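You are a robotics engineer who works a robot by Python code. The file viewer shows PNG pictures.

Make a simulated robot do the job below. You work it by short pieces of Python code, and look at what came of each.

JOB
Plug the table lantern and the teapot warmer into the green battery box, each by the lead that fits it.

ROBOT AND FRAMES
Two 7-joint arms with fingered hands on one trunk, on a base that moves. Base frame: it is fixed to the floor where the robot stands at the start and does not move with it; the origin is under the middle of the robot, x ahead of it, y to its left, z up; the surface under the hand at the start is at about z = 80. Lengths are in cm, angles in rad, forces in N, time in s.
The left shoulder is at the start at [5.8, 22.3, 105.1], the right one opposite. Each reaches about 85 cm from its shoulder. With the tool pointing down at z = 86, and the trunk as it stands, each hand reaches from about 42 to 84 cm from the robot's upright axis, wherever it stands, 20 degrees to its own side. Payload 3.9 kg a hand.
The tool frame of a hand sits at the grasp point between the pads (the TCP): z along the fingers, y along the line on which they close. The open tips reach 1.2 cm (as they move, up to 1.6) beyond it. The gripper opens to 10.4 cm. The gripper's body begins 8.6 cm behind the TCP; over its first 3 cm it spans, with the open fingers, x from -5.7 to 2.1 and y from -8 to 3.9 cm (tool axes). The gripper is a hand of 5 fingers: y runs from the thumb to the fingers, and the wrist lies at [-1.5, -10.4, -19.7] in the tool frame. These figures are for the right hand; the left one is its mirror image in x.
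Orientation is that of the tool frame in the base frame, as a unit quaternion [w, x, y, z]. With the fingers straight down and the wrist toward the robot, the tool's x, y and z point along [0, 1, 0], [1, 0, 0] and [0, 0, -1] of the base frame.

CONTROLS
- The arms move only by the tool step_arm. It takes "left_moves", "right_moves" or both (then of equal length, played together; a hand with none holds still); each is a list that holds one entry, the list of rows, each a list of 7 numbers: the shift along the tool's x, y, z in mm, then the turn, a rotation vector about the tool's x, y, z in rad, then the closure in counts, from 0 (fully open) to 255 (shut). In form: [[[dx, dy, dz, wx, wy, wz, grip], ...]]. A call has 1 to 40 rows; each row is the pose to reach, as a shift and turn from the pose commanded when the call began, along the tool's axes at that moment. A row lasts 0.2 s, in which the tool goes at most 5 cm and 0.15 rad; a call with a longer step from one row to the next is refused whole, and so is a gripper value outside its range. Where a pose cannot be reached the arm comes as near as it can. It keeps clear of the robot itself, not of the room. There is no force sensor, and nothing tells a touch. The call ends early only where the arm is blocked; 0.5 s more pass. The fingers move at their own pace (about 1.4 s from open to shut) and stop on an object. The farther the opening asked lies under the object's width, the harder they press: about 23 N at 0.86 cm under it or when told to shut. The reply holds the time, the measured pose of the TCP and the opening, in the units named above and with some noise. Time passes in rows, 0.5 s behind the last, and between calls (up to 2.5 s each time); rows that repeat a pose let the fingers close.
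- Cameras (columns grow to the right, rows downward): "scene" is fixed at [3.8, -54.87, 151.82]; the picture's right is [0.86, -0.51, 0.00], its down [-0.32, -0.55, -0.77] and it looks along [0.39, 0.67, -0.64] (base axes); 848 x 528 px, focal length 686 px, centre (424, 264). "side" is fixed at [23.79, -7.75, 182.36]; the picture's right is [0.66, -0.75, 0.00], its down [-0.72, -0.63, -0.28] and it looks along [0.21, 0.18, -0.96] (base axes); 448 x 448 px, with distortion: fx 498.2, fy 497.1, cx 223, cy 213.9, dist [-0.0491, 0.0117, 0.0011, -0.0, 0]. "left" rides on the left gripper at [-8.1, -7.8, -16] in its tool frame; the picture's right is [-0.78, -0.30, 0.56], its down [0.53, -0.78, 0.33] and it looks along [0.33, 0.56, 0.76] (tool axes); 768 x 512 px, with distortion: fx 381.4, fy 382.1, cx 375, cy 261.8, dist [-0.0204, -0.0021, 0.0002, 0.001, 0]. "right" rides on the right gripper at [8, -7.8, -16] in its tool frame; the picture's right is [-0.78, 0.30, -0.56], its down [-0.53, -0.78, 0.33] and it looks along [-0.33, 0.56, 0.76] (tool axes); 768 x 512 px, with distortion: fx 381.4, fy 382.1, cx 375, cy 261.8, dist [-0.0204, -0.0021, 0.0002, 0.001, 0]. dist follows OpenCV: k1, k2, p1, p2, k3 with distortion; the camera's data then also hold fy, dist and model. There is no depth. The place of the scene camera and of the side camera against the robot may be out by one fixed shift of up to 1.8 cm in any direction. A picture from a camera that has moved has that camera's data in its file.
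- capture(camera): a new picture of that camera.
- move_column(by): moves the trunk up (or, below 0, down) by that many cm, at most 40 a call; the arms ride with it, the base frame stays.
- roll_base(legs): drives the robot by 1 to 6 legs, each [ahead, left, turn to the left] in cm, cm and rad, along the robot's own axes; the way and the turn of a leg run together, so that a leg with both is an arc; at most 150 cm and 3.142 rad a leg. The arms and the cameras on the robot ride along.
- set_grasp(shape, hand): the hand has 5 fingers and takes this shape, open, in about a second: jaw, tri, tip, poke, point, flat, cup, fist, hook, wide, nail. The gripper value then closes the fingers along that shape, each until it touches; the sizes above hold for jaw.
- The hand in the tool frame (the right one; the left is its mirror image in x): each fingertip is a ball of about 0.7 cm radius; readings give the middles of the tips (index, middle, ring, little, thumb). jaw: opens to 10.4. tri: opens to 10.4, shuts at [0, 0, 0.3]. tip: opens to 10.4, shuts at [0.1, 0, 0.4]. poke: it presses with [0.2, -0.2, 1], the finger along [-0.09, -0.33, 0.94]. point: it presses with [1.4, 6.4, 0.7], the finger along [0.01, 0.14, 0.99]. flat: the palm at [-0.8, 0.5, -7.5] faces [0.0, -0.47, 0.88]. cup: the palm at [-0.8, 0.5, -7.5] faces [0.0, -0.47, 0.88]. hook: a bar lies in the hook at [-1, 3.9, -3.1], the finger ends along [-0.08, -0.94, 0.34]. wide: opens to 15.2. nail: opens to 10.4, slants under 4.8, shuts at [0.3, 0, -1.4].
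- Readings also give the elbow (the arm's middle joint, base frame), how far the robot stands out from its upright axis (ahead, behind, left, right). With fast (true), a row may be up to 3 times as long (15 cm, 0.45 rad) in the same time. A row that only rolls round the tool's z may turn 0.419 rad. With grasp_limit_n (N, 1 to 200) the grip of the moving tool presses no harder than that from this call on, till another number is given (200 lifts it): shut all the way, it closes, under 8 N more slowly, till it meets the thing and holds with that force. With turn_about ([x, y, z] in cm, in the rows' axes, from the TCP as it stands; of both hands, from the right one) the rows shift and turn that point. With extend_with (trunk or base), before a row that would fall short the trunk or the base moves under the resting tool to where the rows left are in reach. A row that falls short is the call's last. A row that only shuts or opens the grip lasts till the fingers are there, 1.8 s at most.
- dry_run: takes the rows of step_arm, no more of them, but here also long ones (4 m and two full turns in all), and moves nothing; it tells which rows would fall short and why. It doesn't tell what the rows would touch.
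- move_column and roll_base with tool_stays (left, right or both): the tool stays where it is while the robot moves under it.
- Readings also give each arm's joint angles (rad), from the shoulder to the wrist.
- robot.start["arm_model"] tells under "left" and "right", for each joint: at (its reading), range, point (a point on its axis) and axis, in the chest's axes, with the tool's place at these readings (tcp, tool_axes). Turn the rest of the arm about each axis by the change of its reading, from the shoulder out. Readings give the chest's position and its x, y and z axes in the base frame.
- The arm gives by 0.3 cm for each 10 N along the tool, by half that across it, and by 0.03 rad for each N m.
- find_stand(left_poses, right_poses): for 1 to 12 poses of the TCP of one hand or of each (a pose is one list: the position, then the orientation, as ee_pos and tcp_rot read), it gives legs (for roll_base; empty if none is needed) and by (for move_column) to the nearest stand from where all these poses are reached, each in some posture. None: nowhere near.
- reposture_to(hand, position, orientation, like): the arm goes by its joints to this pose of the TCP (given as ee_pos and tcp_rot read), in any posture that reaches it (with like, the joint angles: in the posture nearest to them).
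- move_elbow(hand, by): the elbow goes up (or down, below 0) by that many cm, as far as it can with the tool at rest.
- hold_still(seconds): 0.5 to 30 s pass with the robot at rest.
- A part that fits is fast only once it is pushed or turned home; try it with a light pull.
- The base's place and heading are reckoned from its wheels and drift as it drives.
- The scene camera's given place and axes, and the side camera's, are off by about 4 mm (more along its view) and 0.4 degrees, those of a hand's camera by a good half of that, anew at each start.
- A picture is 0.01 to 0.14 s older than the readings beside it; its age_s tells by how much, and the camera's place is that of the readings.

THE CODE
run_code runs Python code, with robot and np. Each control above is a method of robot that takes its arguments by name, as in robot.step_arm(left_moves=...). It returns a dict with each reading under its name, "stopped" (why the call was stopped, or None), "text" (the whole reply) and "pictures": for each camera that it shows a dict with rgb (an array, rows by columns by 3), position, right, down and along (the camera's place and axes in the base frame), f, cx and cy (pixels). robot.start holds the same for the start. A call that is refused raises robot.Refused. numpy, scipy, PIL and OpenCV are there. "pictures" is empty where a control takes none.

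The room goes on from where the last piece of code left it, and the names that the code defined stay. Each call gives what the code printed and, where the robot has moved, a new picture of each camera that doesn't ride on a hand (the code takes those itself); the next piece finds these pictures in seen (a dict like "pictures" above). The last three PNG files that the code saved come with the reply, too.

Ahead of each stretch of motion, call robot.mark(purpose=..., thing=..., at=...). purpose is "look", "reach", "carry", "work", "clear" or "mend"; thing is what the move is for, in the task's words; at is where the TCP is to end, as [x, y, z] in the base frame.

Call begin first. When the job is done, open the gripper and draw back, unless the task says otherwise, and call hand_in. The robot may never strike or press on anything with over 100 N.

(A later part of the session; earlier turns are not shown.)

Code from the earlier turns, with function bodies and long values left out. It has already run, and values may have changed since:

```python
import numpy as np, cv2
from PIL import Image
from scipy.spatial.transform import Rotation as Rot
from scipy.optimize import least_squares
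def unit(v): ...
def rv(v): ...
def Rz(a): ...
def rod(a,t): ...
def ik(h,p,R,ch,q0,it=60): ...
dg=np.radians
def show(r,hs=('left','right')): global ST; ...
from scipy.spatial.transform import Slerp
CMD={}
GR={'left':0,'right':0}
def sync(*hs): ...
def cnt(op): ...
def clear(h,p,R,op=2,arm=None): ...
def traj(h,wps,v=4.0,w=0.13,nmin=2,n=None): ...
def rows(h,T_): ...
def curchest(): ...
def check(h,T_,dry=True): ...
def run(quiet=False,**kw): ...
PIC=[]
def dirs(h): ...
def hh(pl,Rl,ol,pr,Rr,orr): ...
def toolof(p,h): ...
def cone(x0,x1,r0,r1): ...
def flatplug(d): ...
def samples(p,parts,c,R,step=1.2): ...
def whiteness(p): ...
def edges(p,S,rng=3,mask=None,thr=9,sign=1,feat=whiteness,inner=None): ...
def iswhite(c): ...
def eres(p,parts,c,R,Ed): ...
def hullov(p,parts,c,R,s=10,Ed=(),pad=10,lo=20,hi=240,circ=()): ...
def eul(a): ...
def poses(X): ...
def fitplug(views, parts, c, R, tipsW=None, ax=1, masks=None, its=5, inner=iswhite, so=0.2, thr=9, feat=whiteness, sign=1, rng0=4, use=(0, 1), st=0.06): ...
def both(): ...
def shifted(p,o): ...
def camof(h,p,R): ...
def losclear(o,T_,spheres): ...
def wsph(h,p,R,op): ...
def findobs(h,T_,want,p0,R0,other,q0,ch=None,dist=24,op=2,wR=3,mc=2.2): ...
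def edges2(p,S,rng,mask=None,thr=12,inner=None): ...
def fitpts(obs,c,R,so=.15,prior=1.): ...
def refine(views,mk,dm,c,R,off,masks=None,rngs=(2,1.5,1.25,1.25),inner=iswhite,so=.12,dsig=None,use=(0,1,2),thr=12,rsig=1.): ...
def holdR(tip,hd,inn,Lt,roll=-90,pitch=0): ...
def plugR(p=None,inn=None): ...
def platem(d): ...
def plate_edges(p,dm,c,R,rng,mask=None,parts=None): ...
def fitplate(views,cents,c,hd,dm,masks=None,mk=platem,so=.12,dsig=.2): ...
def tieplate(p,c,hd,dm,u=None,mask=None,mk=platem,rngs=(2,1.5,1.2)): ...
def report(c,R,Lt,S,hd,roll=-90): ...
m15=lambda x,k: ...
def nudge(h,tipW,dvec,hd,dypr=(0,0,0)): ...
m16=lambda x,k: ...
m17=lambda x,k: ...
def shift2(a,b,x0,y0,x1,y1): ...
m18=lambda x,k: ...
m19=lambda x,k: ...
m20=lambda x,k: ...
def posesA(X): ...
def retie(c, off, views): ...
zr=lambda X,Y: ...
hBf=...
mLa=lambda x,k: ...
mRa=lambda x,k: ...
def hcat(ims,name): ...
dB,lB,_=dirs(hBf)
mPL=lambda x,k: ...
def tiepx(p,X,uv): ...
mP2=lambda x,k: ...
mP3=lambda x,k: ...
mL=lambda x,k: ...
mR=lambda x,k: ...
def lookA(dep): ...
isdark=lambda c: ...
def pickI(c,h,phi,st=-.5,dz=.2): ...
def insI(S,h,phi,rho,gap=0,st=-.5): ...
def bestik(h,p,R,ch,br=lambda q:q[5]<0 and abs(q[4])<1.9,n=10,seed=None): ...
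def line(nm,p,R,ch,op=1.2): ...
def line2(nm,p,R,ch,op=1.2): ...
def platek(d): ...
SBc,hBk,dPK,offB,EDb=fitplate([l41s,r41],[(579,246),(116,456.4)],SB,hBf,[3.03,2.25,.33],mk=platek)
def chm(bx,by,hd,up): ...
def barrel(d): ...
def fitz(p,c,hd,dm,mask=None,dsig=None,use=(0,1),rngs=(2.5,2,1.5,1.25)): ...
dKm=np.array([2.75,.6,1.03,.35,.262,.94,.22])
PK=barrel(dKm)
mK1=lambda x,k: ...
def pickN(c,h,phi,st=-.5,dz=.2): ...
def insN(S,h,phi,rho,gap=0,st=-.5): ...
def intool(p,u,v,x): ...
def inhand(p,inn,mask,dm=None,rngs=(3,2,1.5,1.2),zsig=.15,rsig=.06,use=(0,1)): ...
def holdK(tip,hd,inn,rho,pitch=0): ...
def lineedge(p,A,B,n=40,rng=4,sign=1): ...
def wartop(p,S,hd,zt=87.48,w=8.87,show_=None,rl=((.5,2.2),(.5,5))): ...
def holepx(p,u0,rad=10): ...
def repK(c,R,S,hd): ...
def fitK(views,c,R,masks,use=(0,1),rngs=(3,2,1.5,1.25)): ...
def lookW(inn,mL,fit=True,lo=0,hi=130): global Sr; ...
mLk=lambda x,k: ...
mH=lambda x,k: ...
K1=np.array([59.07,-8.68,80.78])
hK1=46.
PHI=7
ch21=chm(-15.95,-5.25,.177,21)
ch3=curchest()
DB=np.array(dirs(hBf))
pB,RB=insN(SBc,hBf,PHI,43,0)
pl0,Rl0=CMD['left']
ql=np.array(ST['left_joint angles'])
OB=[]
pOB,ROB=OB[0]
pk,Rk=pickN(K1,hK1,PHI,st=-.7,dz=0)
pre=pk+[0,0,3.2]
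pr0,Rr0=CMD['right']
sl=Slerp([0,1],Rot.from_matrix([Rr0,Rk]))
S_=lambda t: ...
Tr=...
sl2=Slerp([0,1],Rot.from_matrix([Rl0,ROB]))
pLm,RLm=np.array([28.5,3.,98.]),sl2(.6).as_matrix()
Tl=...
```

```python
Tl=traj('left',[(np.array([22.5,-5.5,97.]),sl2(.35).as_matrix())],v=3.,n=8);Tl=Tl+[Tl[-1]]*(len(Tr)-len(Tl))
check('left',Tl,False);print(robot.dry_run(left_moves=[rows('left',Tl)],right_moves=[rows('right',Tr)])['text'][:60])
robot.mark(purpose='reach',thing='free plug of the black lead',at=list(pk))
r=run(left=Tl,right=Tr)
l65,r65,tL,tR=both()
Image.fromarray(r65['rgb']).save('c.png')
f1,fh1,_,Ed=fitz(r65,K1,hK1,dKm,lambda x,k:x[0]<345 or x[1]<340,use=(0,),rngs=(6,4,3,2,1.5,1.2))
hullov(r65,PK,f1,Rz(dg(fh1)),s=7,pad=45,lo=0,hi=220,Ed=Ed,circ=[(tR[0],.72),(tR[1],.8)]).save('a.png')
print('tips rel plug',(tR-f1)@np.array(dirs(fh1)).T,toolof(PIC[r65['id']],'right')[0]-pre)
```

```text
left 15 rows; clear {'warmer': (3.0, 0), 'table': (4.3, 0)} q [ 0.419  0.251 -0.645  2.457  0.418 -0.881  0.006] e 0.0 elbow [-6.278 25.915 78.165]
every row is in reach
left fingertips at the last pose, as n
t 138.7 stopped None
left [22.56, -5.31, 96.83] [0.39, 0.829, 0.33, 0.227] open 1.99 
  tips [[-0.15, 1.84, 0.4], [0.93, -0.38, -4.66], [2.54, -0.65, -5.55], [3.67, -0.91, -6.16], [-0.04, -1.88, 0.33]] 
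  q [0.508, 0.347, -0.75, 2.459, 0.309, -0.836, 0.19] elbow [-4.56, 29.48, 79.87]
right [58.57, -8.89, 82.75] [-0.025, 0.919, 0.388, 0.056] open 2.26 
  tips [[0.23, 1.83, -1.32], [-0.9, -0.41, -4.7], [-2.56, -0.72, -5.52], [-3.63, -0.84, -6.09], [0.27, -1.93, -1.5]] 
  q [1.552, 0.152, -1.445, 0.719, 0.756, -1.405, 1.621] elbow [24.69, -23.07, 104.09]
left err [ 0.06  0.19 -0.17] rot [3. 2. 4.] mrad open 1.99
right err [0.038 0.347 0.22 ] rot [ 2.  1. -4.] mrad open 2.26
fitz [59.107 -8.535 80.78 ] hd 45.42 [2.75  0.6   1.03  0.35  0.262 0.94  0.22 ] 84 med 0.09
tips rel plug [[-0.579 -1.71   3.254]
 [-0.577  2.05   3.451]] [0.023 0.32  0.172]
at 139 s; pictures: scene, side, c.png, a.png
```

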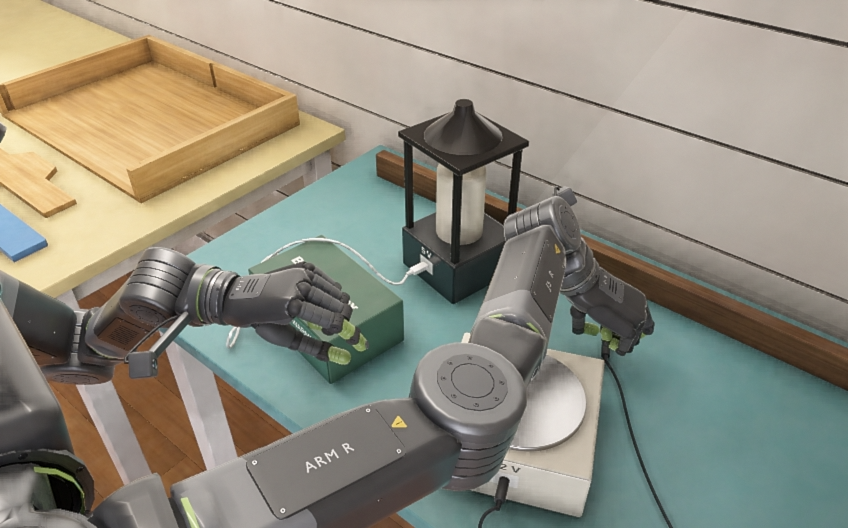

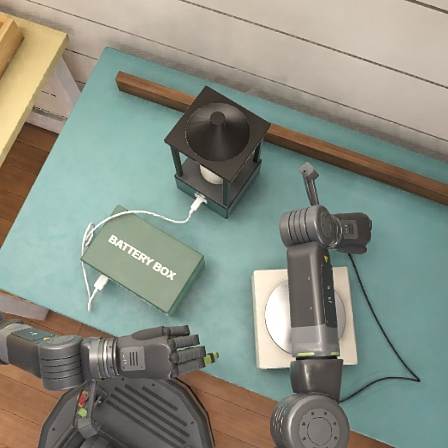

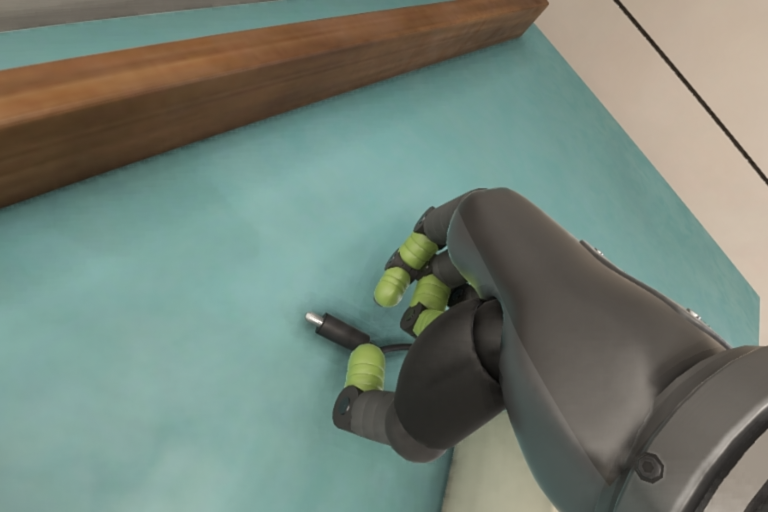

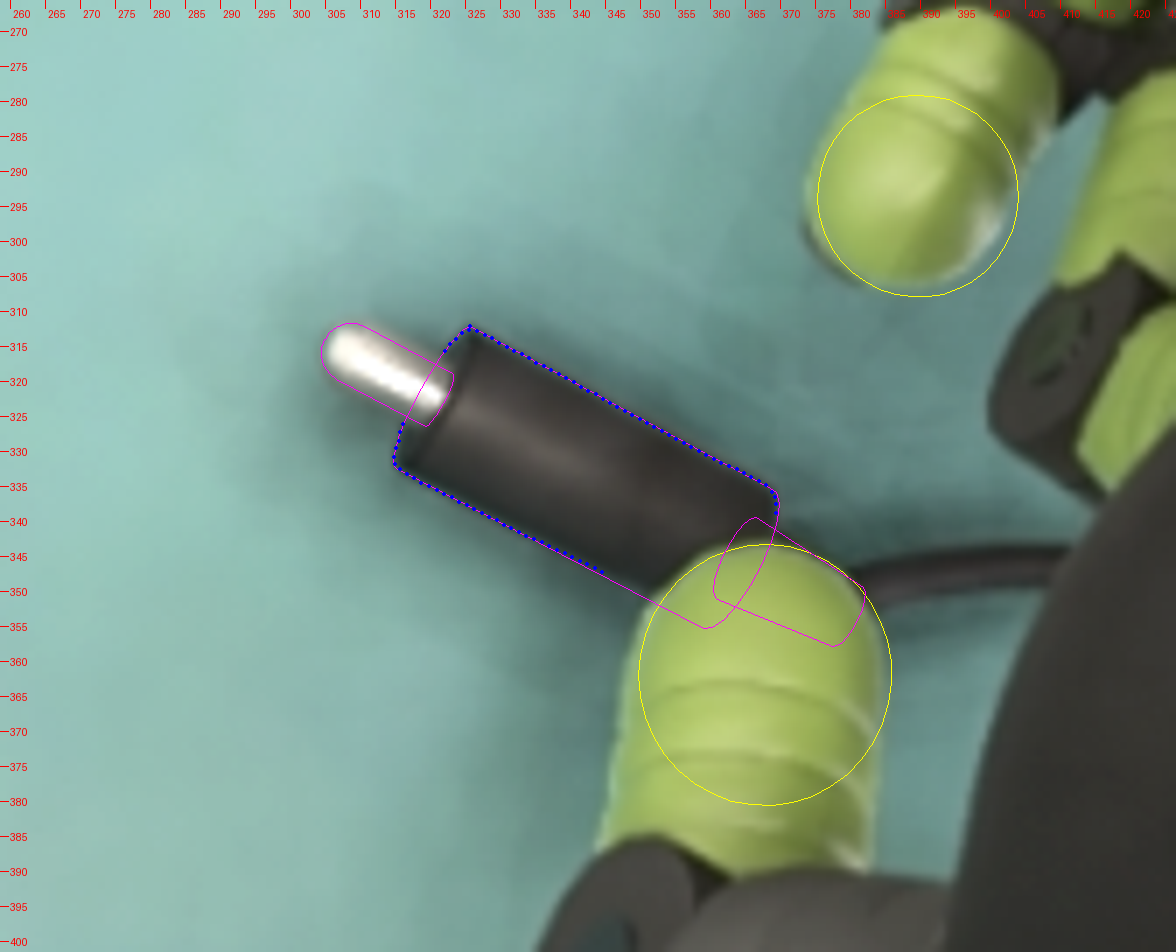

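```python
p0,R0=CMD['right'];D1=np.array(dirs(fh1))
mid=tR.mean(0);Q=rod([0,0,1],dg(fh1-hK1))
p2=mid+Q@(p0-mid)+np.array([-.08,-.22,-3.78])@D1;R2=Q@R0;g0=GR['right']
Tr=traj('right',[(p2+[0,0,1.5],R2,g0),(p2,R2,g0)],n=6)
check('right',Tr,False)
r=run(right=Tr)
l66,r66,tL,tR=both()
g1,gh1,_,Ed2=fitz(r66,f1,fh1,dKm,lambda x,k:x[0]<362 or x[1]<325,use=(0,),rngs=(4,3,2,1.5,1.2))
print('tips rel plug',(tR-g1)@np.array(dirs(gh1)).T,'err',toolof(PIC[r66['id']],'right')[0]-p2)
hullov(r66,PK,g1,Rz(dg(gh1)),s=7,pad=40,lo=0,hi=220,Ed=Ed2,circ=[(tR[0],.72),(tR[1],.8)]).save('a.png')
```

```text
right 6 rows; clear {'warmer': (1.2, 5), 'table': (-2.3, 5)} q [ 1.492  0.127 -1.466  0.656  0.729 -1.334  1.646] e 0.0 elbow [ 24.407 -22.946 101.905]
t 140.4 stopped None
right [58.57, -9.48, 79.37] [-0.024, 0.921, 0.384, 0.056] open 2.2 
  tips [[0.23, 1.83, -1.32], [-0.9, -0.41, -4.7], [-2.56, -0.72, -5.52], [-3.63, -0.84, -6.09], [0.15, -1.88, -1.6]] 
  q [1.496, 0.138, -1.449, 0.674, 0.721, -1.349, 1.641] elbow [24.46, -22.82, 102.27]
right err [-0.059 -0.032  0.62 ] rot [ 1.  1. -3.] mrad open 2.2
fitz [59.16  -8.464 80.78 ] hd 45.21 [2.75  0.6   1.03  0.35  0.262 0.94  0.22 ] 92 med 0.10
tips rel plug [[-0.92  -1.956 -0.204]
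 [-1.031  1.753  0.069]] err [-0.077  0.194  0.49 ]
at 140 s; pictures: scene, side, a.png
```

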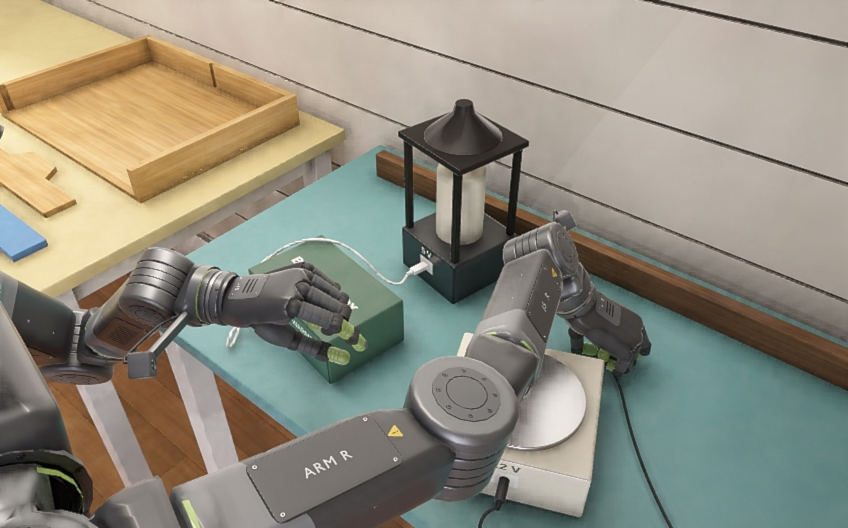

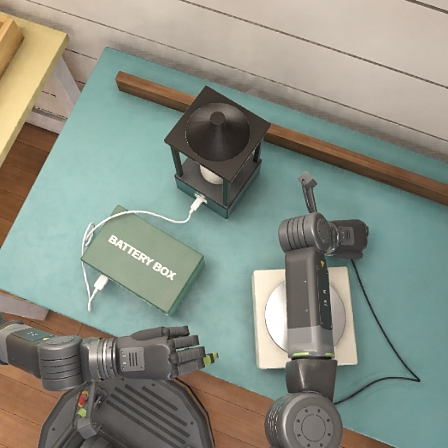

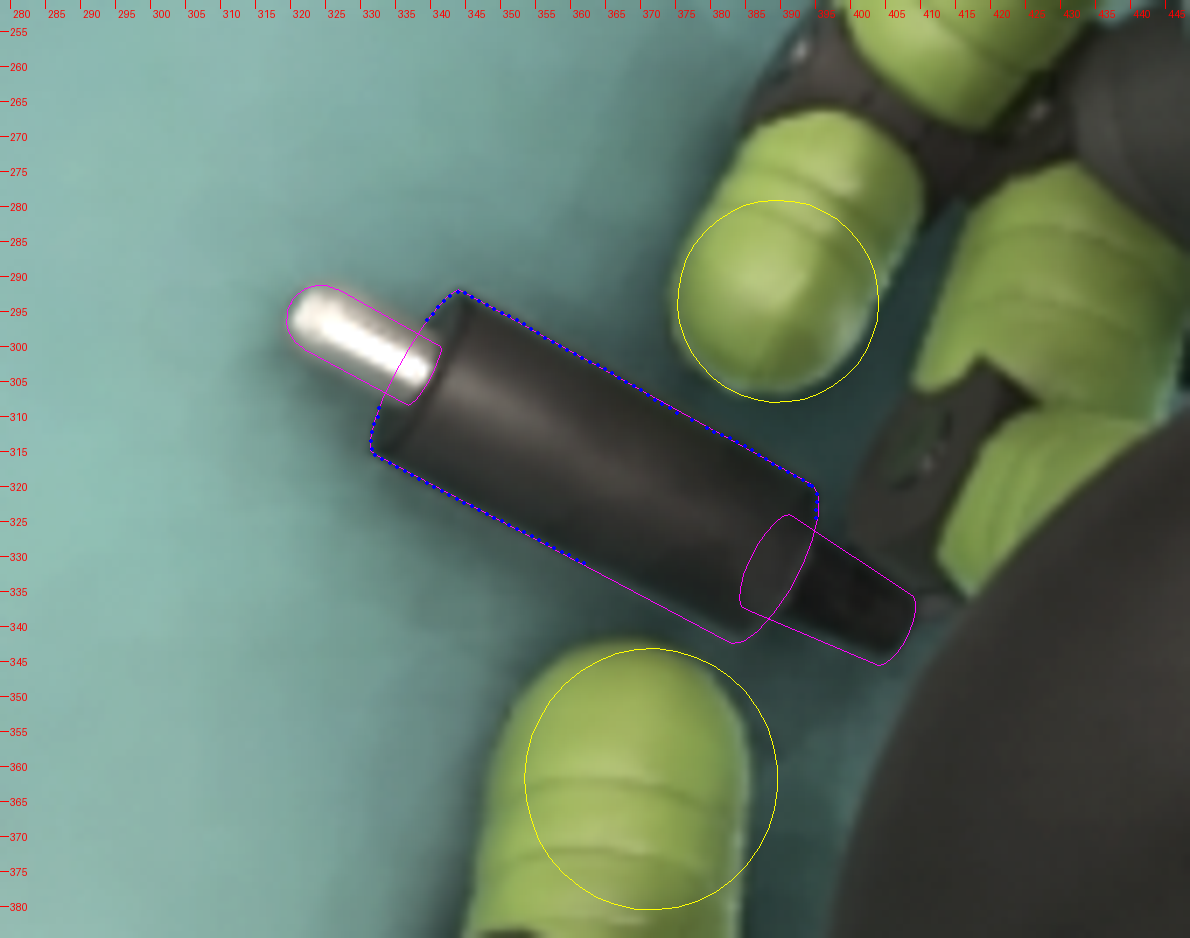

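```python
D1=np.array(dirs(gh1));p3=p2+np.array([.3,.03,0])@D1
r=run(right=[(p3,R2,g0),(p3,R2,255)],grasp_limit_n=5)
l67,r67,tL,tR=both();pt,Rt=toolof(r67,'right')
mH=lambda x,k:(x[0]<358 or (x[0]<365 and x[1]<312) or 391<x[0]<408)
h1,hh1,_,Ed2=fitz(r67,g1,gh1,dKm,mH,use=(0,),rngs=(4,3,2,1.5,1.2))
inK=(Rt.T@(h1-pt),Rt.T@Rz(dg(hh1)));print(inK[0],inK[1][:,0],(tR-h1)@D1.T)
a=hullov(r67,PK,h1,Rz(dg(hh1)),s=7,pad=25,lo=0,hi=220,Ed=Ed2)
if r['right_opening']>.6:
    robot.mark(purpose='carry',thing='free plug of the black lead to the WARMER socket of the battery box',at=list(insN(SBc,hBf,PHI,43,3.)[0]))
    r=run(right=[(p3+[0,0,z],R2,255) for z in(.5,1.2,2.0,2.8)])
    l68,r68,tL,tR=both();pt,Rt=toolof(r68,'right')
    hcat([a,hullov(r68,PK,pt+Rt@inK[0],Rt@inK[1],s=7,pad=25,lo=0,hi=220)],'a.png')
else: a.save('a.png')
```

```text
t 141.4 stopped None
right [58.9, -9.23, 79.15] [-0.024, 0.921, 0.384, 0.056] open 1.17 
  tips [[0.34, 1.09, -1.33], [-0.9, -0.41, -4.7], [-2.56, -0.72, -5.52], [-3.63, -0.84, -6.09], [0.19, -1.4, -1.56]] 
  q [1.497, 0.119, -1.445, 0.637, 0.723, -1.337, 1.628] elbow [24.38, -22.51, 102.13]
right err [ 0.081 -0.016  0.4  ] rot [ 1.  1. -3.] mrad open 1.17
fitz [59.1   -8.433 80.78 ] hd 45.77 [2.75  0.6   1.03  0.35  0.262 0.94  0.22 ] 57 med 0.10
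[ 0.917 -0.287 -1.571] [ 0.992 -0.008  0.122] [[-0.54  -1.377 -0.314]
 [-0.722  1.112 -0.097]]
t 142.7 stopped None
right [58.8, -9.16, 81.62] [-0.025, 0.921, 0.385, 0.053] open 0.78 
  tips [[0.32, 1.08, -1.36], [-0.93, -0.24, -5.68], [-2.58, -0.6, -6.27], [-3.57, -0.64, -6.87], [0.24, -1.31, -1.49]] 
  q [1.529, 0.133, -1.426, 0.677, 0.73, -1.388, 1.614] elbow [24.66, -22.93, 103.15]
right err [-0.019  0.054  0.07 ] rot [ 0.  7. -1.] mrad open 0.78
at 143 s; pictures: scene, side, a.png
```

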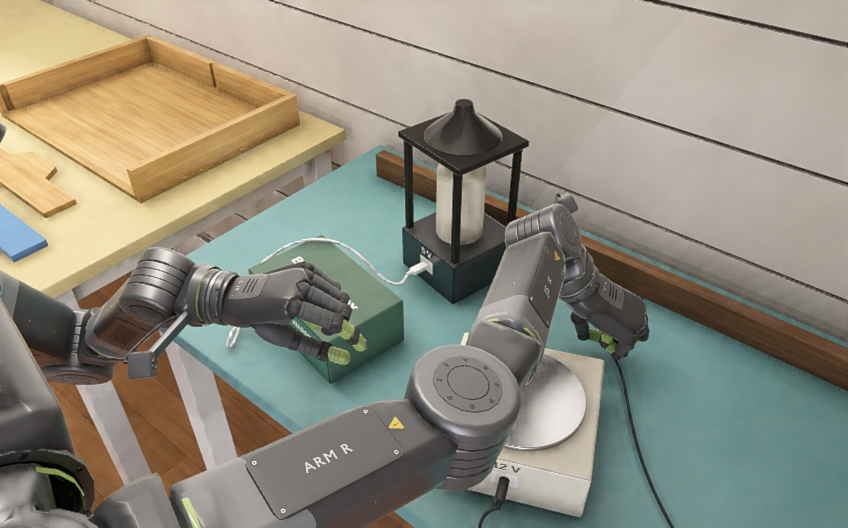

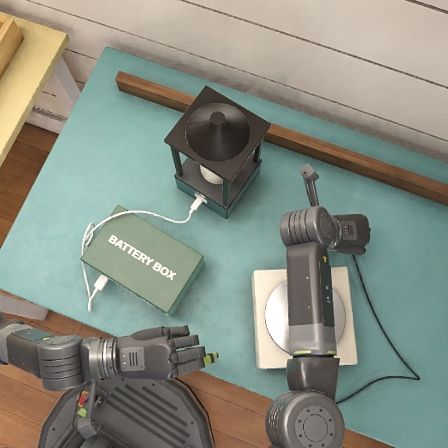

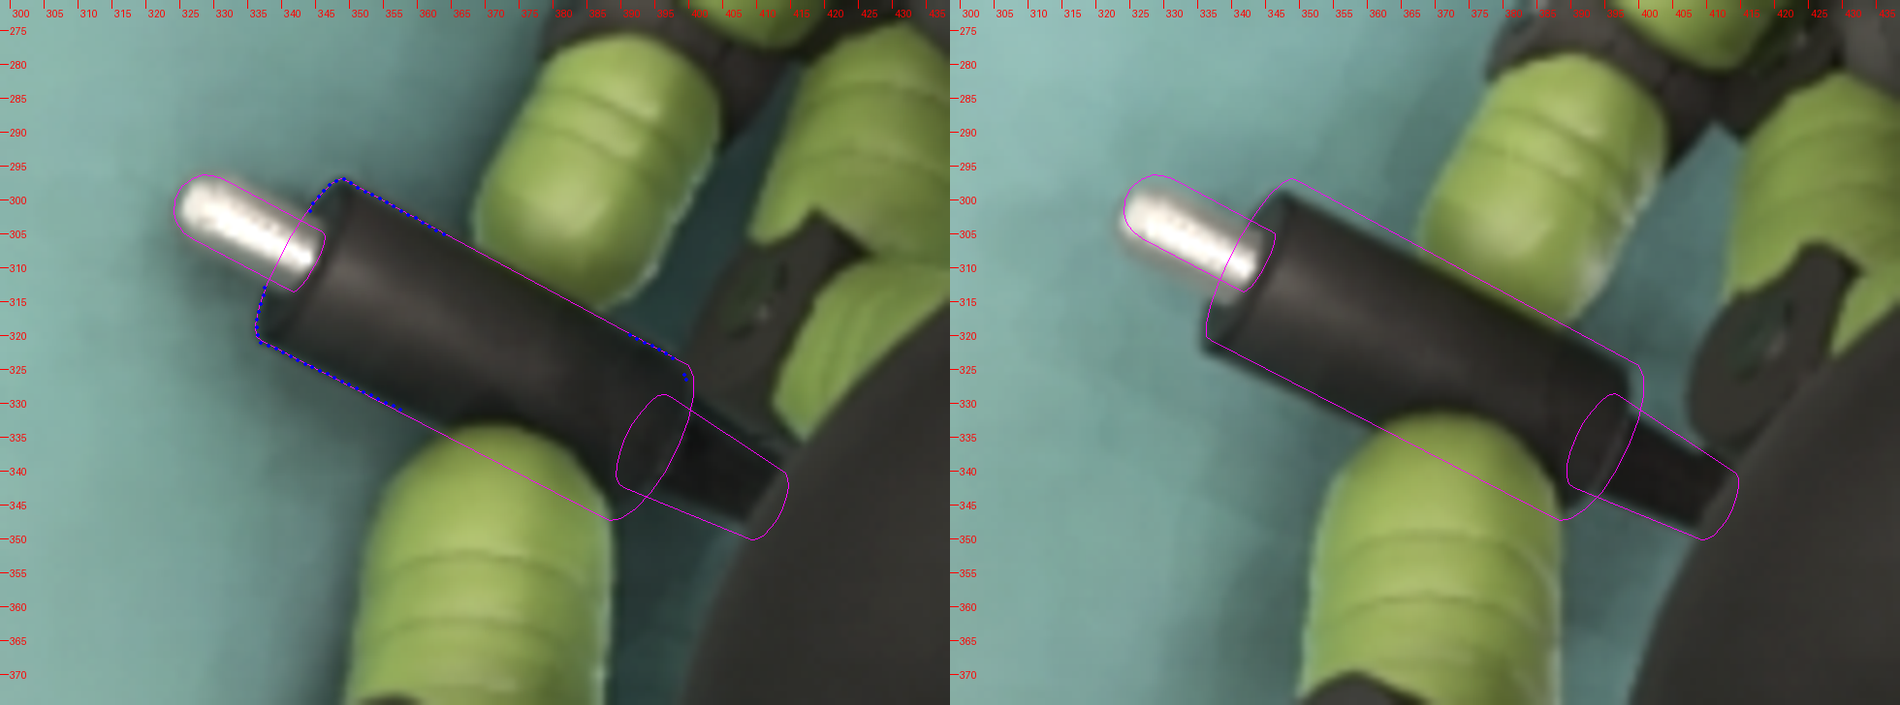

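```python
inK2=(np.array([.85,-.16,-1.2]),rod([0,1,0],dg(-7)))
def inhand(p,inn,mask,rngs=(3,2,1.5,1.2),zsig=.1,rsig=.03,use=(0,1)):
    pt,Rt=toolof(p,'right');c=pt+Rt@inn[0];R=Rt@inn[1];c0,R0=c.copy(),R.copy();v=unit(c-p['position'])
    for rng in rngs:
        Ed=edges2(p,[q for q in samples(p,PK,c,R) if q[0] in use],rng,mask,12,isdark)
        def f(x):
            R2=R@rv([0,x[3],x[4]]);e=eres(p,PK,x[:3],R2,Ed)/.6;return np.r_[e/np.sqrt(1+np.abs(e)),(x[:3]-c0)@v/zsig,(R2[:,0]-R0[:,0])@v/rsig]
        s=least_squares(f,np.r_[c,0,0]);c=s.x[:3];R=R@rv([0,s.x[3],s.x[4]])
    inn=(Rt.T@(c-pt),Rt.T@R);print('in hand',inn[0],'axis',inn[1][:,0],'phi %.1f'%np.degrees(np.arcsin(inn[1][2,0])),len(Ed));return inn,c,R,Ed
inK2,c,R,Ed=inhand(r68,inK2,mH)
pE,RE=holdK(SBc-2.5*dB+[0,0,.1],hBf,inK2,43)
p0,R0=CMD['right'];sl=Slerp([0,1],Rot.from_matrix([R0,RE]));S_=lambda t:sl(t).as_matrix()
pM=np.array([44.5,-31,86.5]);RM=S_(.3)
Tr1=traj('right',[((58.5,-14,86.5),S_(.05)),((53,-25,88),S_(.18)),(pM,RM)],v=2.8,w=.08)
check('right',Tr1)
CMD_=dict(CMD);CMD['right']=(pM+[0,0,18],RM)
Tr2=traj('right',[((31,-32,102),S_(.5)),((20,-20,96),S_(.75)),((14.5,-3,89),S_(.95)),((14.8,6.5,84.6),RE),(pE,RE)],v=3.,w=.08)
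CMD.update(CMD_)
q,e,pts=ik('right',pM,RM,curchest(),ST['right_joint angles']);print(q)
for i,(p,R,g) in enumerate([(pM+[0,0,18],RM,0)]+Tr2):
    q,e,pts=ik('right',p,R,ch21,q)
    if i%2==0: print(p.round(1),q.round(2),round(e,3),pts[3].round(),{k:round(float(v),1) for k,v in clear('right',p+R@[0,0,-1.5],R,4,pts).items() if v<5})
```

```text
in hand [ 0.803 -0.165 -1.21 ] axis [ 0.993 -0.042  0.111] phi 6.4 84
right 13 rows; clear {'warmer': (2.4, 1), 'table': (1.3, 0)} q [ 1.44   1.015 -1.242  1.69   1.004 -1.643  1.81 ] e 0.0 elbow [ 15.419 -49.561 104.051]
every row is in reach
right fingertips at the last pose, as now bent (base frame): [[45.3, -31.9, 87.7], [43.6, -32.7, 92.0], [42.1, -33.5, 92.4], [41.2, -34.2, 92.8], [44.0, -30.1, 88.3]]
[ 1.436  1.015 -1.236  1.69   1.001 -1.646  1.809]
[ 44.5 -31.  104.5] [ 1.36  0.93 -1.3   1.53  0.99 -1.58  1.76] 0.0 [ 14. -48. 123.] {}
[ 41.2 -31.5 104.1] [ 1.32  1.02 -1.28  1.67  1.03 -1.6   1.84] 0.0 [ 12. -50. 123.] {}
[ 35.3 -32.  103.1] [ 1.26  1.16 -1.26  1.89  1.1  -1.61  1.98] 0.0 [  8. -53. 123.] {}
[ 30.3 -31.9 101.8] [ 1.2   1.27 -1.26  2.05  1.15 -1.57  2.11] 0.0 [  5. -55. 124.] {}
[ 25.9 -29.2  99.9] [ 1.14  1.29 -1.28  2.18  1.16 -1.55  2.29] 0.0 [  5. -56. 123.] {}
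[ 22.2 -24.   97.7] [ 1.09  1.2  -1.31  2.28  1.13 -1.56  2.53] 0.0 [  7. -54. 121.] {}
[ 19.5 -19.   95.6] [ 1.03  1.07 -1.35  2.32  1.07 -1.57  2.74] 0.0 [  9. -51. 119.] {}
[ 17.2 -14.   93.5] [ 0.98  0.91 -1.39  2.31  1.   -1.59  2.92] 0.0 [ 11. -48. 115.] {}
[15.3 -8.7 91.3] [ 0.82  0.72 -1.3   2.26  0.89 -1.68  3.  ] 0.0 [ 12. -43. 110.] {}
[14.5 -3.3 89.1] [ 0.67  0.53 -1.21  2.15  0.77 -1.74  3.  ] 0.0 [ 10. -38. 105.] {}
[14.6  2.2 86.7] [ 0.64  0.36 -1.23  1.98  0.69 -1.71  3.  ] 0.0 [ 10. -33. 103.] {}
[15.   7.3 84.2] [ 0.64  0.22 -1.26  1.78  0.64 -1.64  2.99] 0.0 [ 10. -29. 102.] {'table': 2.4}
[16.8  9.5 83. ] [ 0.67  0.15 -1.26  1.65  0.64 -1.59  2.95] 0.0 [ 10. -26. 102.] {'table': 1.2}
at 143 s; pictures: scene, side
```

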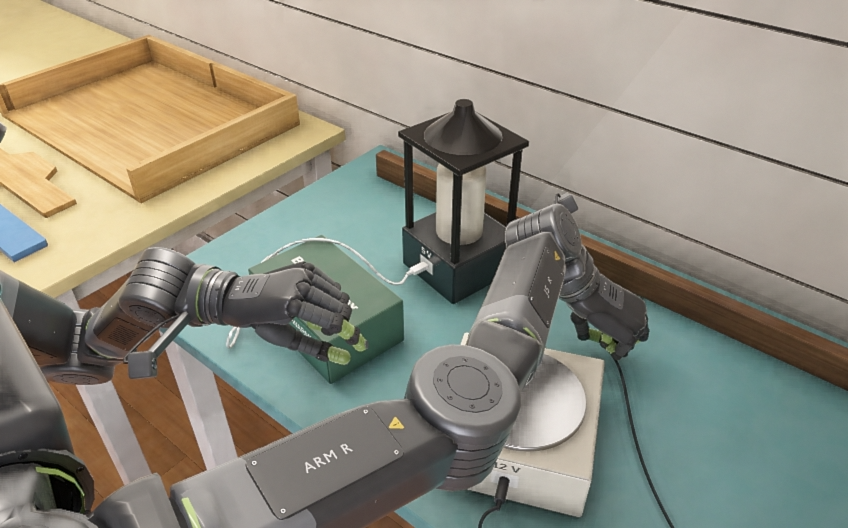

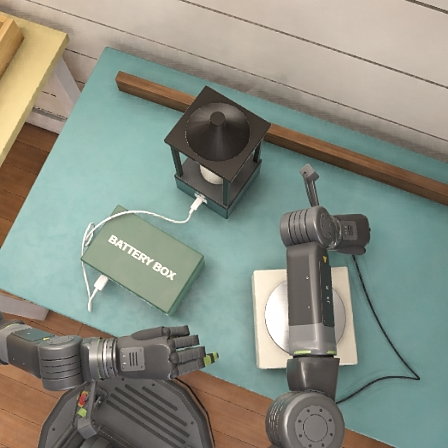

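```python
r=run(right=Tr1,grasp_limit_n=11)
l69,r69,tL,tR=both();pt,Rt=toolof(r69,'right')
a=hullov(r69,PK,pt+Rt@inK2[0],Rt@inK2[1],s=7,pad=25,lo=0,hi=220)
if r['right_opening']>.5:
    r=robot.move_column(by=18,tool_stays='left');show(r);sync();print(ST['chest position'],ST['trunk travel left (down, up)'])
    l70,r70,tL,tR=both();pt,Rt=toolof(r70,'right')
    hcat([a,hullov(r70,PK,pt+Rt@inK2[0],Rt@inK2[1],s=7,pad=25,lo=0,hi=220)],'a.png')
    Image.fromarray(r70['rgb']).save('c.png');Image.fromarray(l70['rgb']).save('b.png')
else: a.save('a.png')
```

```text
t 145.9 stopped None
right [44.47, -31.05, 86.53] [-0.133, 0.947, 0.289, 0.044] open 0.67 
  tips [[0.46, 0.85, -1.5], [-0.85, -0.23, -5.7], [-2.54, -0.36, -6.47], [-3.71, -0.55, -6.98], [0.22, -1.23, -1.48]] 
  q [1.459, 1.023, -1.262, 1.693, 1.016, -1.637, 1.813] elbow [15.34, -49.62, 104.46]
right err [-0.03 -0.05  0.03] rot [4. 1. 0.] mrad open 0.67
t 149.5 stopped None
left [22.48, -5.48, 96.71] [0.391, 0.829, 0.329, 0.227] open 1.99 
  tips [[-0.15, 1.84, 0.4], [0.93, -0.38, -4.66], [2.54, -0.65, -5.55], [3.67, -0.91, -6.16], [-0.04, -1.88, 0.33]] 
  q [0.182, 0.464, -0.883, 1.977, 0.239, -0.134, 0.075] elbow [-14.84, 31.11, 98.09]
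right [44.41, -30.99, 104.41] [-0.133, 0.947, 0.289, 0.043] open 0.67 
  tips [[0.46, 0.85, -1.5], [-0.85, -0.23, -5.7], [-2.54, -0.36, -6.47], [-3.71, -0.55, -6.98], [0.22, -1.23, -1.48]] 
  q [1.0, 0.775, -0.71, 1.52, 0.677, -1.806, 1.555] elbow [13.67, -44.68, 115.34]
[-18.94, -5.81, 127.13] [-38.5, 0.6]
at 149 s; pictures: scene, side, a.png, c.png, b.png
```

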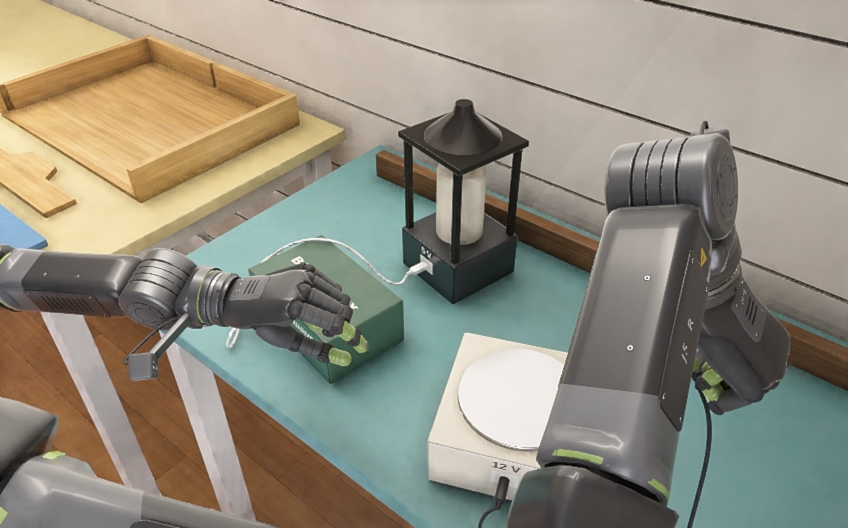

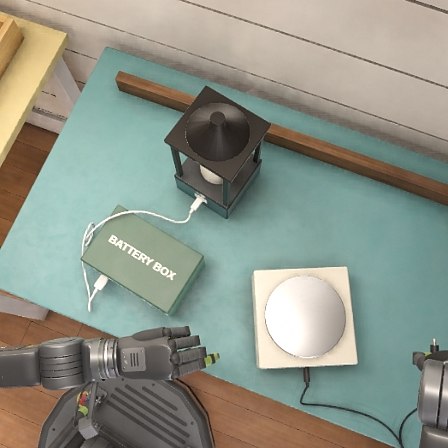

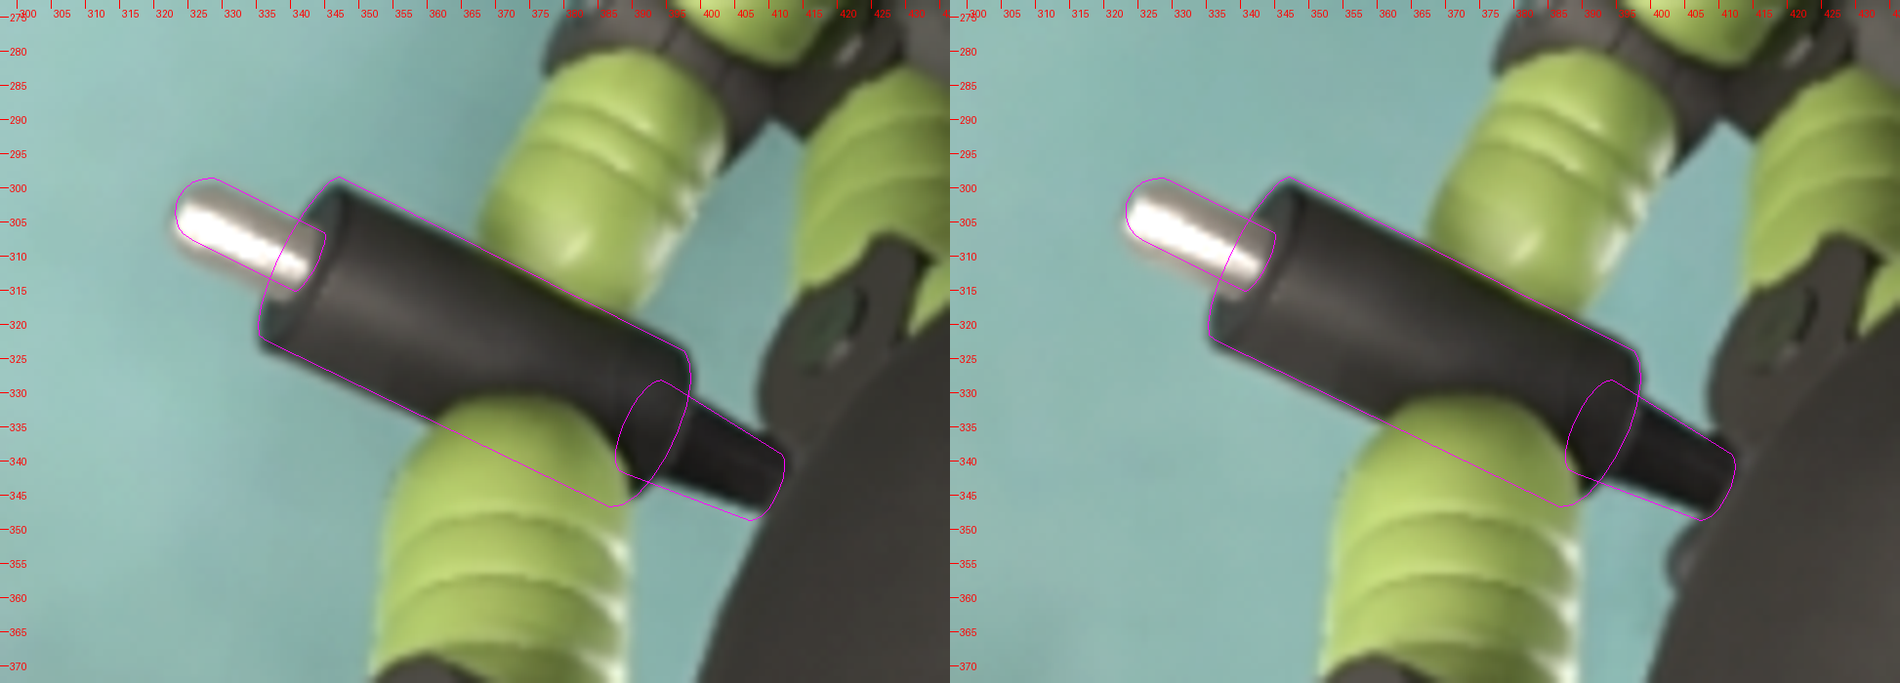

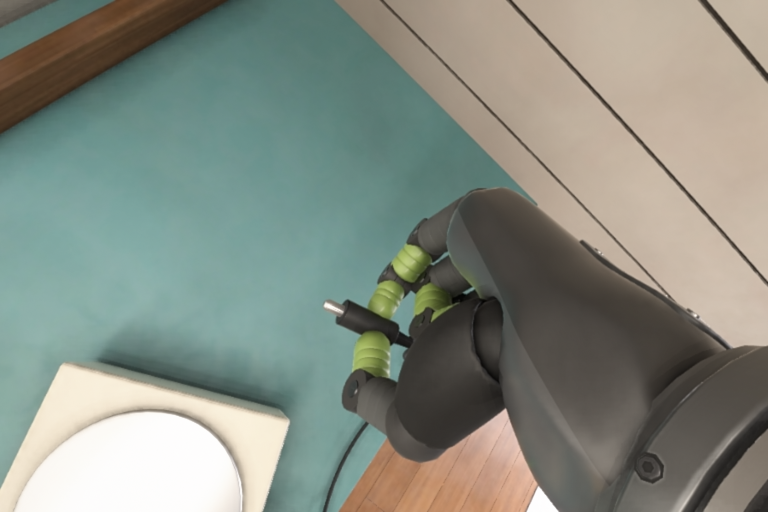

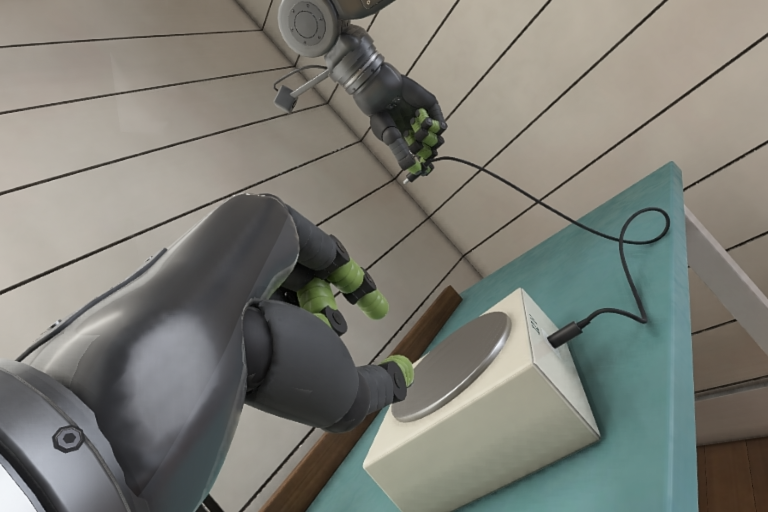

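```python
inK2,c,R,Ed=inhand(r70,inK2,mH)
pE,RE=holdK(SBc-2.5*dB+[0,0,.1],hBf,inK2,43)
p0,R0=CMD['right'];sl=Slerp([0,1],Rot.from_matrix([R0,RE]));S_=lambda t:sl(t).as_matrix()
Tr=traj('right',[((31,-31,101),S_(.25)),((21,-19,95),S_(.55)),((15,-3,88.5),S_(.88)),((15,6.5,84.6),RE),(pE,RE)],v=3.,w=.08)
pl0,Rl0=CMD['left'];sl2=Slerp([0,1],Rot.from_matrix([Rl0,ROB]))
Tl=traj('left',[((25,7,96),sl2(.55).as_matrix()),(pOB,ROB)],v=2.6,n=12);Tl=Tl+[Tl[-1]]*(len(Tr)-len(Tl))
check('right',Tr,False);check('left',Tl,False)
print([hh(a[0],a[1],2,b[0],b[1],4)[0] for a,b in zip(Tl,Tr)])
print(robot.dry_run(left_moves=[rows('left',Tl)],right_moves=[rows('right',Tr)])['text'])
q=np.array(ST['right_joint angles'])
for i,(p,R,g) in enumerate(Tr):
    q,e,pts=ik('right',p,R,curchest(),q)
    if i%3==0: print(p.round(1),q.round(2),round(e,3),pts[3].round())
Th=Tr+[(pE+3.9*dB,RE,255)];print(robot.dry_run(left_moves=[rows('left',Tl+Tl[-1:])],right_moves=[rows('right',Th)])['text'][:300])
```

```text
in hand [ 0.818 -0.187 -1.243] axis [ 0.993 -0.075  0.09 ] phi 5.1 83
right 23 rows; clear {'box': (4.8, 22), 'table': (1.5, 22)} q [ 0.484  0.047 -1.003  1.613  0.468 -1.728  2.749] e 0.0 elbow [  4.779 -24.147  98.587]
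left 23 rows; clear {'box': (3.4, 11)} q [ 0.769  0.947 -1.391  1.44   0.278  0.759  0.597] e 0.0 elbow [ -9.24   44.331 112.653]
[28.87, 28.65, 28.91, 29.81, 31.24, 32.95, 33.89, 34.07, 33.84, 33.52, 32.68, 31.41, 29.39, 27.43, 25.53, 23.68, 21.81, 19.94, 18.21, 16.43, 13.83, 11.94, 11.02]
every row is in reach
left fingertips at the last pose, as now bent (base frame): [[28.1, 16.8, 94.8], [25.6, 21.6, 96.1], [26.3, 23.2, 96.6], [26.9, 24.5, 96.9], [27.2, 18.9, 91.9]]
right fingertips at the last pose, as now bent (base frame): [[17.4, 8.0, 83.4], [16.2, 5.8, 87.4], [14.6, 5.3, 88.0], [13.4, 5.0, 88.4], [17.1, 9.5, 84.9]]
[ 43.3 -31.  104.2] [ 0.97  0.79 -0.7   1.57  0.69 -1.82  1.59] 0.0 [ 13. -46. 115.]
[ 35.  -31.  102.3] [ 0.76  0.93 -0.59  1.88  0.82 -1.9   1.81] 0.0 [  8. -50. 113.]
[ 28.  -29.8  99.7] [ 0.55  1.01 -0.5   2.1   0.91 -1.89  2.03] 0.0 [  4. -52. 112.]
[ 22.7 -22.2  96.3] [ 0.48  0.85 -0.59  2.23  0.85 -1.98  2.31] 0.0 [  5. -48. 108.]
[ 18.6 -14.5  93.1] [ 0.46  0.66 -0.74  2.25  0.75 -2.    2.54] 0.0 [  5. -43. 104.]
[15.4 -6.5 89.9] [ 0.42  0.44 -0.87  2.16  0.62 -1.98  2.69] 0.0 [  4. -37. 100.]
[15.   1.8 86.6] [ 0.43  0.24 -0.96  1.94  0.52 -1.88  2.76] 0.0 [  4. -31.  98.]
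[16.1  8.8 83.4] [ 0.47  0.07 -1.    1.66  0.47 -1.75  2.76] 0.0 [  5. -25.  98.]
every row is in reach
left fingertips at the last pose, as now bent (base frame): [[28.1, 16.8, 94.8], [25.6, 21.6, 96.1], [26.3, 23.2, 96.6], [26.9, 24.5, 96.9], [27.2, 18.9, 91.9]]
right fingertips at the last pose, as now bent (base frame): [[21.3, 8.7, 83.4], [20.0, 6.5, 87.4], [18.5, 6.0, 88.0]
at 149 s; pictures: scene, side
```

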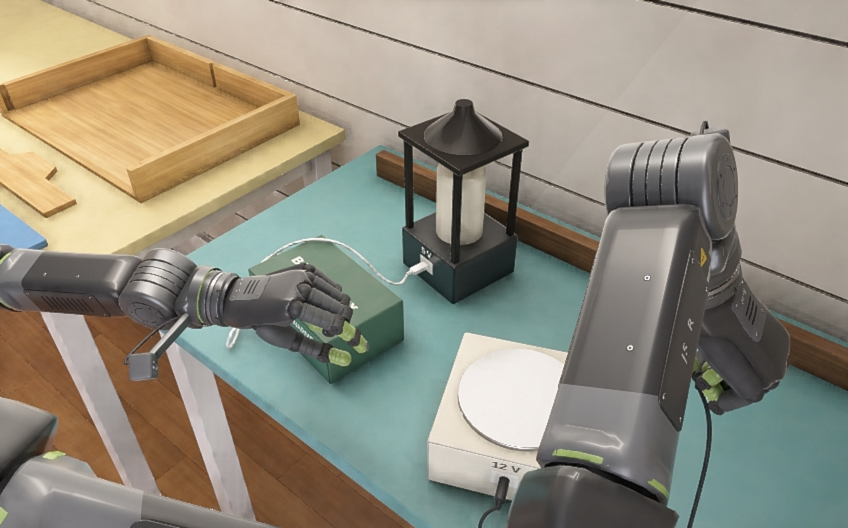

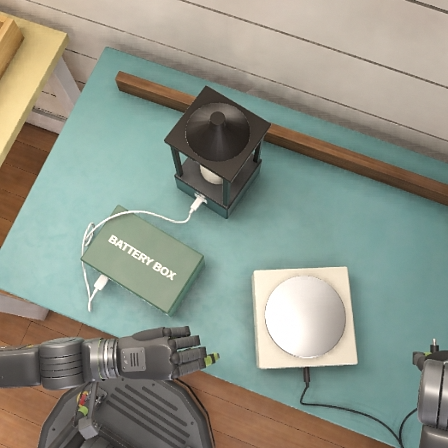

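```python
pE,RE=holdK(SBc-5.6*dB+[0,0,.1],hBf,inK2,43)
sl=Slerp([0,1],Rot.from_matrix([R0,RE]));S_=lambda t:sl(t).as_matrix()
Tr=traj('right',[((31,-31,101),S_(.25)),((21,-19,95),S_(.55)),((15,-3,88.5),S_(.88)),(pE,RE)],v=3.,w=.08)
Tl=(Tl+Tl[-1:]*5)[:len(Tr)]
check('right',Tr,False)
dr=robot.dry_run(left_moves=[rows('left',Tl)],right_moves=[rows('right',Tr)]);print(dr['text'][:200])
if dr['text'].startswith('every row'):
    r=run(left=Tl,right=Tr)
    l71,r71,tL,tR=both();pt,Rt=toolof(r71,'right');c,R=pt+Rt@inK2[0],Rt@inK2[1]
    hcat([hullov(l71,PK,c,R,s=7,pad=30,lo=0,hi=220),hullov(r71,PK,c,R,s=7,pad=30,lo=0,hi=240)],'a.png')
    Image.fromarray(r71['rgb']).save('c.png');Image.fromarray(l71['rgb']).save('b.png')
```

```text
right 23 rows; clear {'table': (1.5, 22)} q [ 0.427  0.066 -1.033  1.706  0.435 -1.758  2.798] e 0.0 elbow [  3.205 -25.013  97.685]
every row is in reach
left fingertips at the last pose, as now bent (base frame): [[28.1, 16.8, 94.8], [25.6, 21.6, 96.1], [26.3, 23.2, 96.6], [26.9, 24.5, 96.9], [27.2, 18.9, 91.9]]
right fingertips 
t 155.3 stopped None
left [27.41, 18.16, 93.62] [0.416, 0.852, 0.251, 0.196] open 1.99 
  tips [[-0.15, 1.84, 0.4], [0.93, -0.38, -4.66], [2.54, -0.65, -5.55], [3.67, -0.91, -6.16], [-0.04, -1.88, 0.33]] 
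  q [0.752, 0.955, -1.36, 1.461, 0.257, 0.742, 0.611] elbow [-9.33, 44.61, 112.22]
right [13.87, 8.85, 83.04] [-0.363, 0.931, 0.034, -0.005] open 0.67 
  tips [[0.46, 0.85, -1.5], [-0.85, -0.23, -5.7], [-2.54, -0.36, -6.47], [-3.71, -0.55, -6.98], [0.24, -1.16, -1.55]] 
  q [0.52, 0.12, -1.131, 1.721, 0.541, -1.717, 2.89] elbow [5.76, -26.32, 99.09]
left err [-0.108  0.256  0.108] rot [-3. -4.  2.] mrad open 1.99
right err [ 0.175 -0.104  0.056] rot [-5. -1.  3.] mrad open 0.67
at 155 s; pictures: scene, side, a.png, c.png, b.png
```

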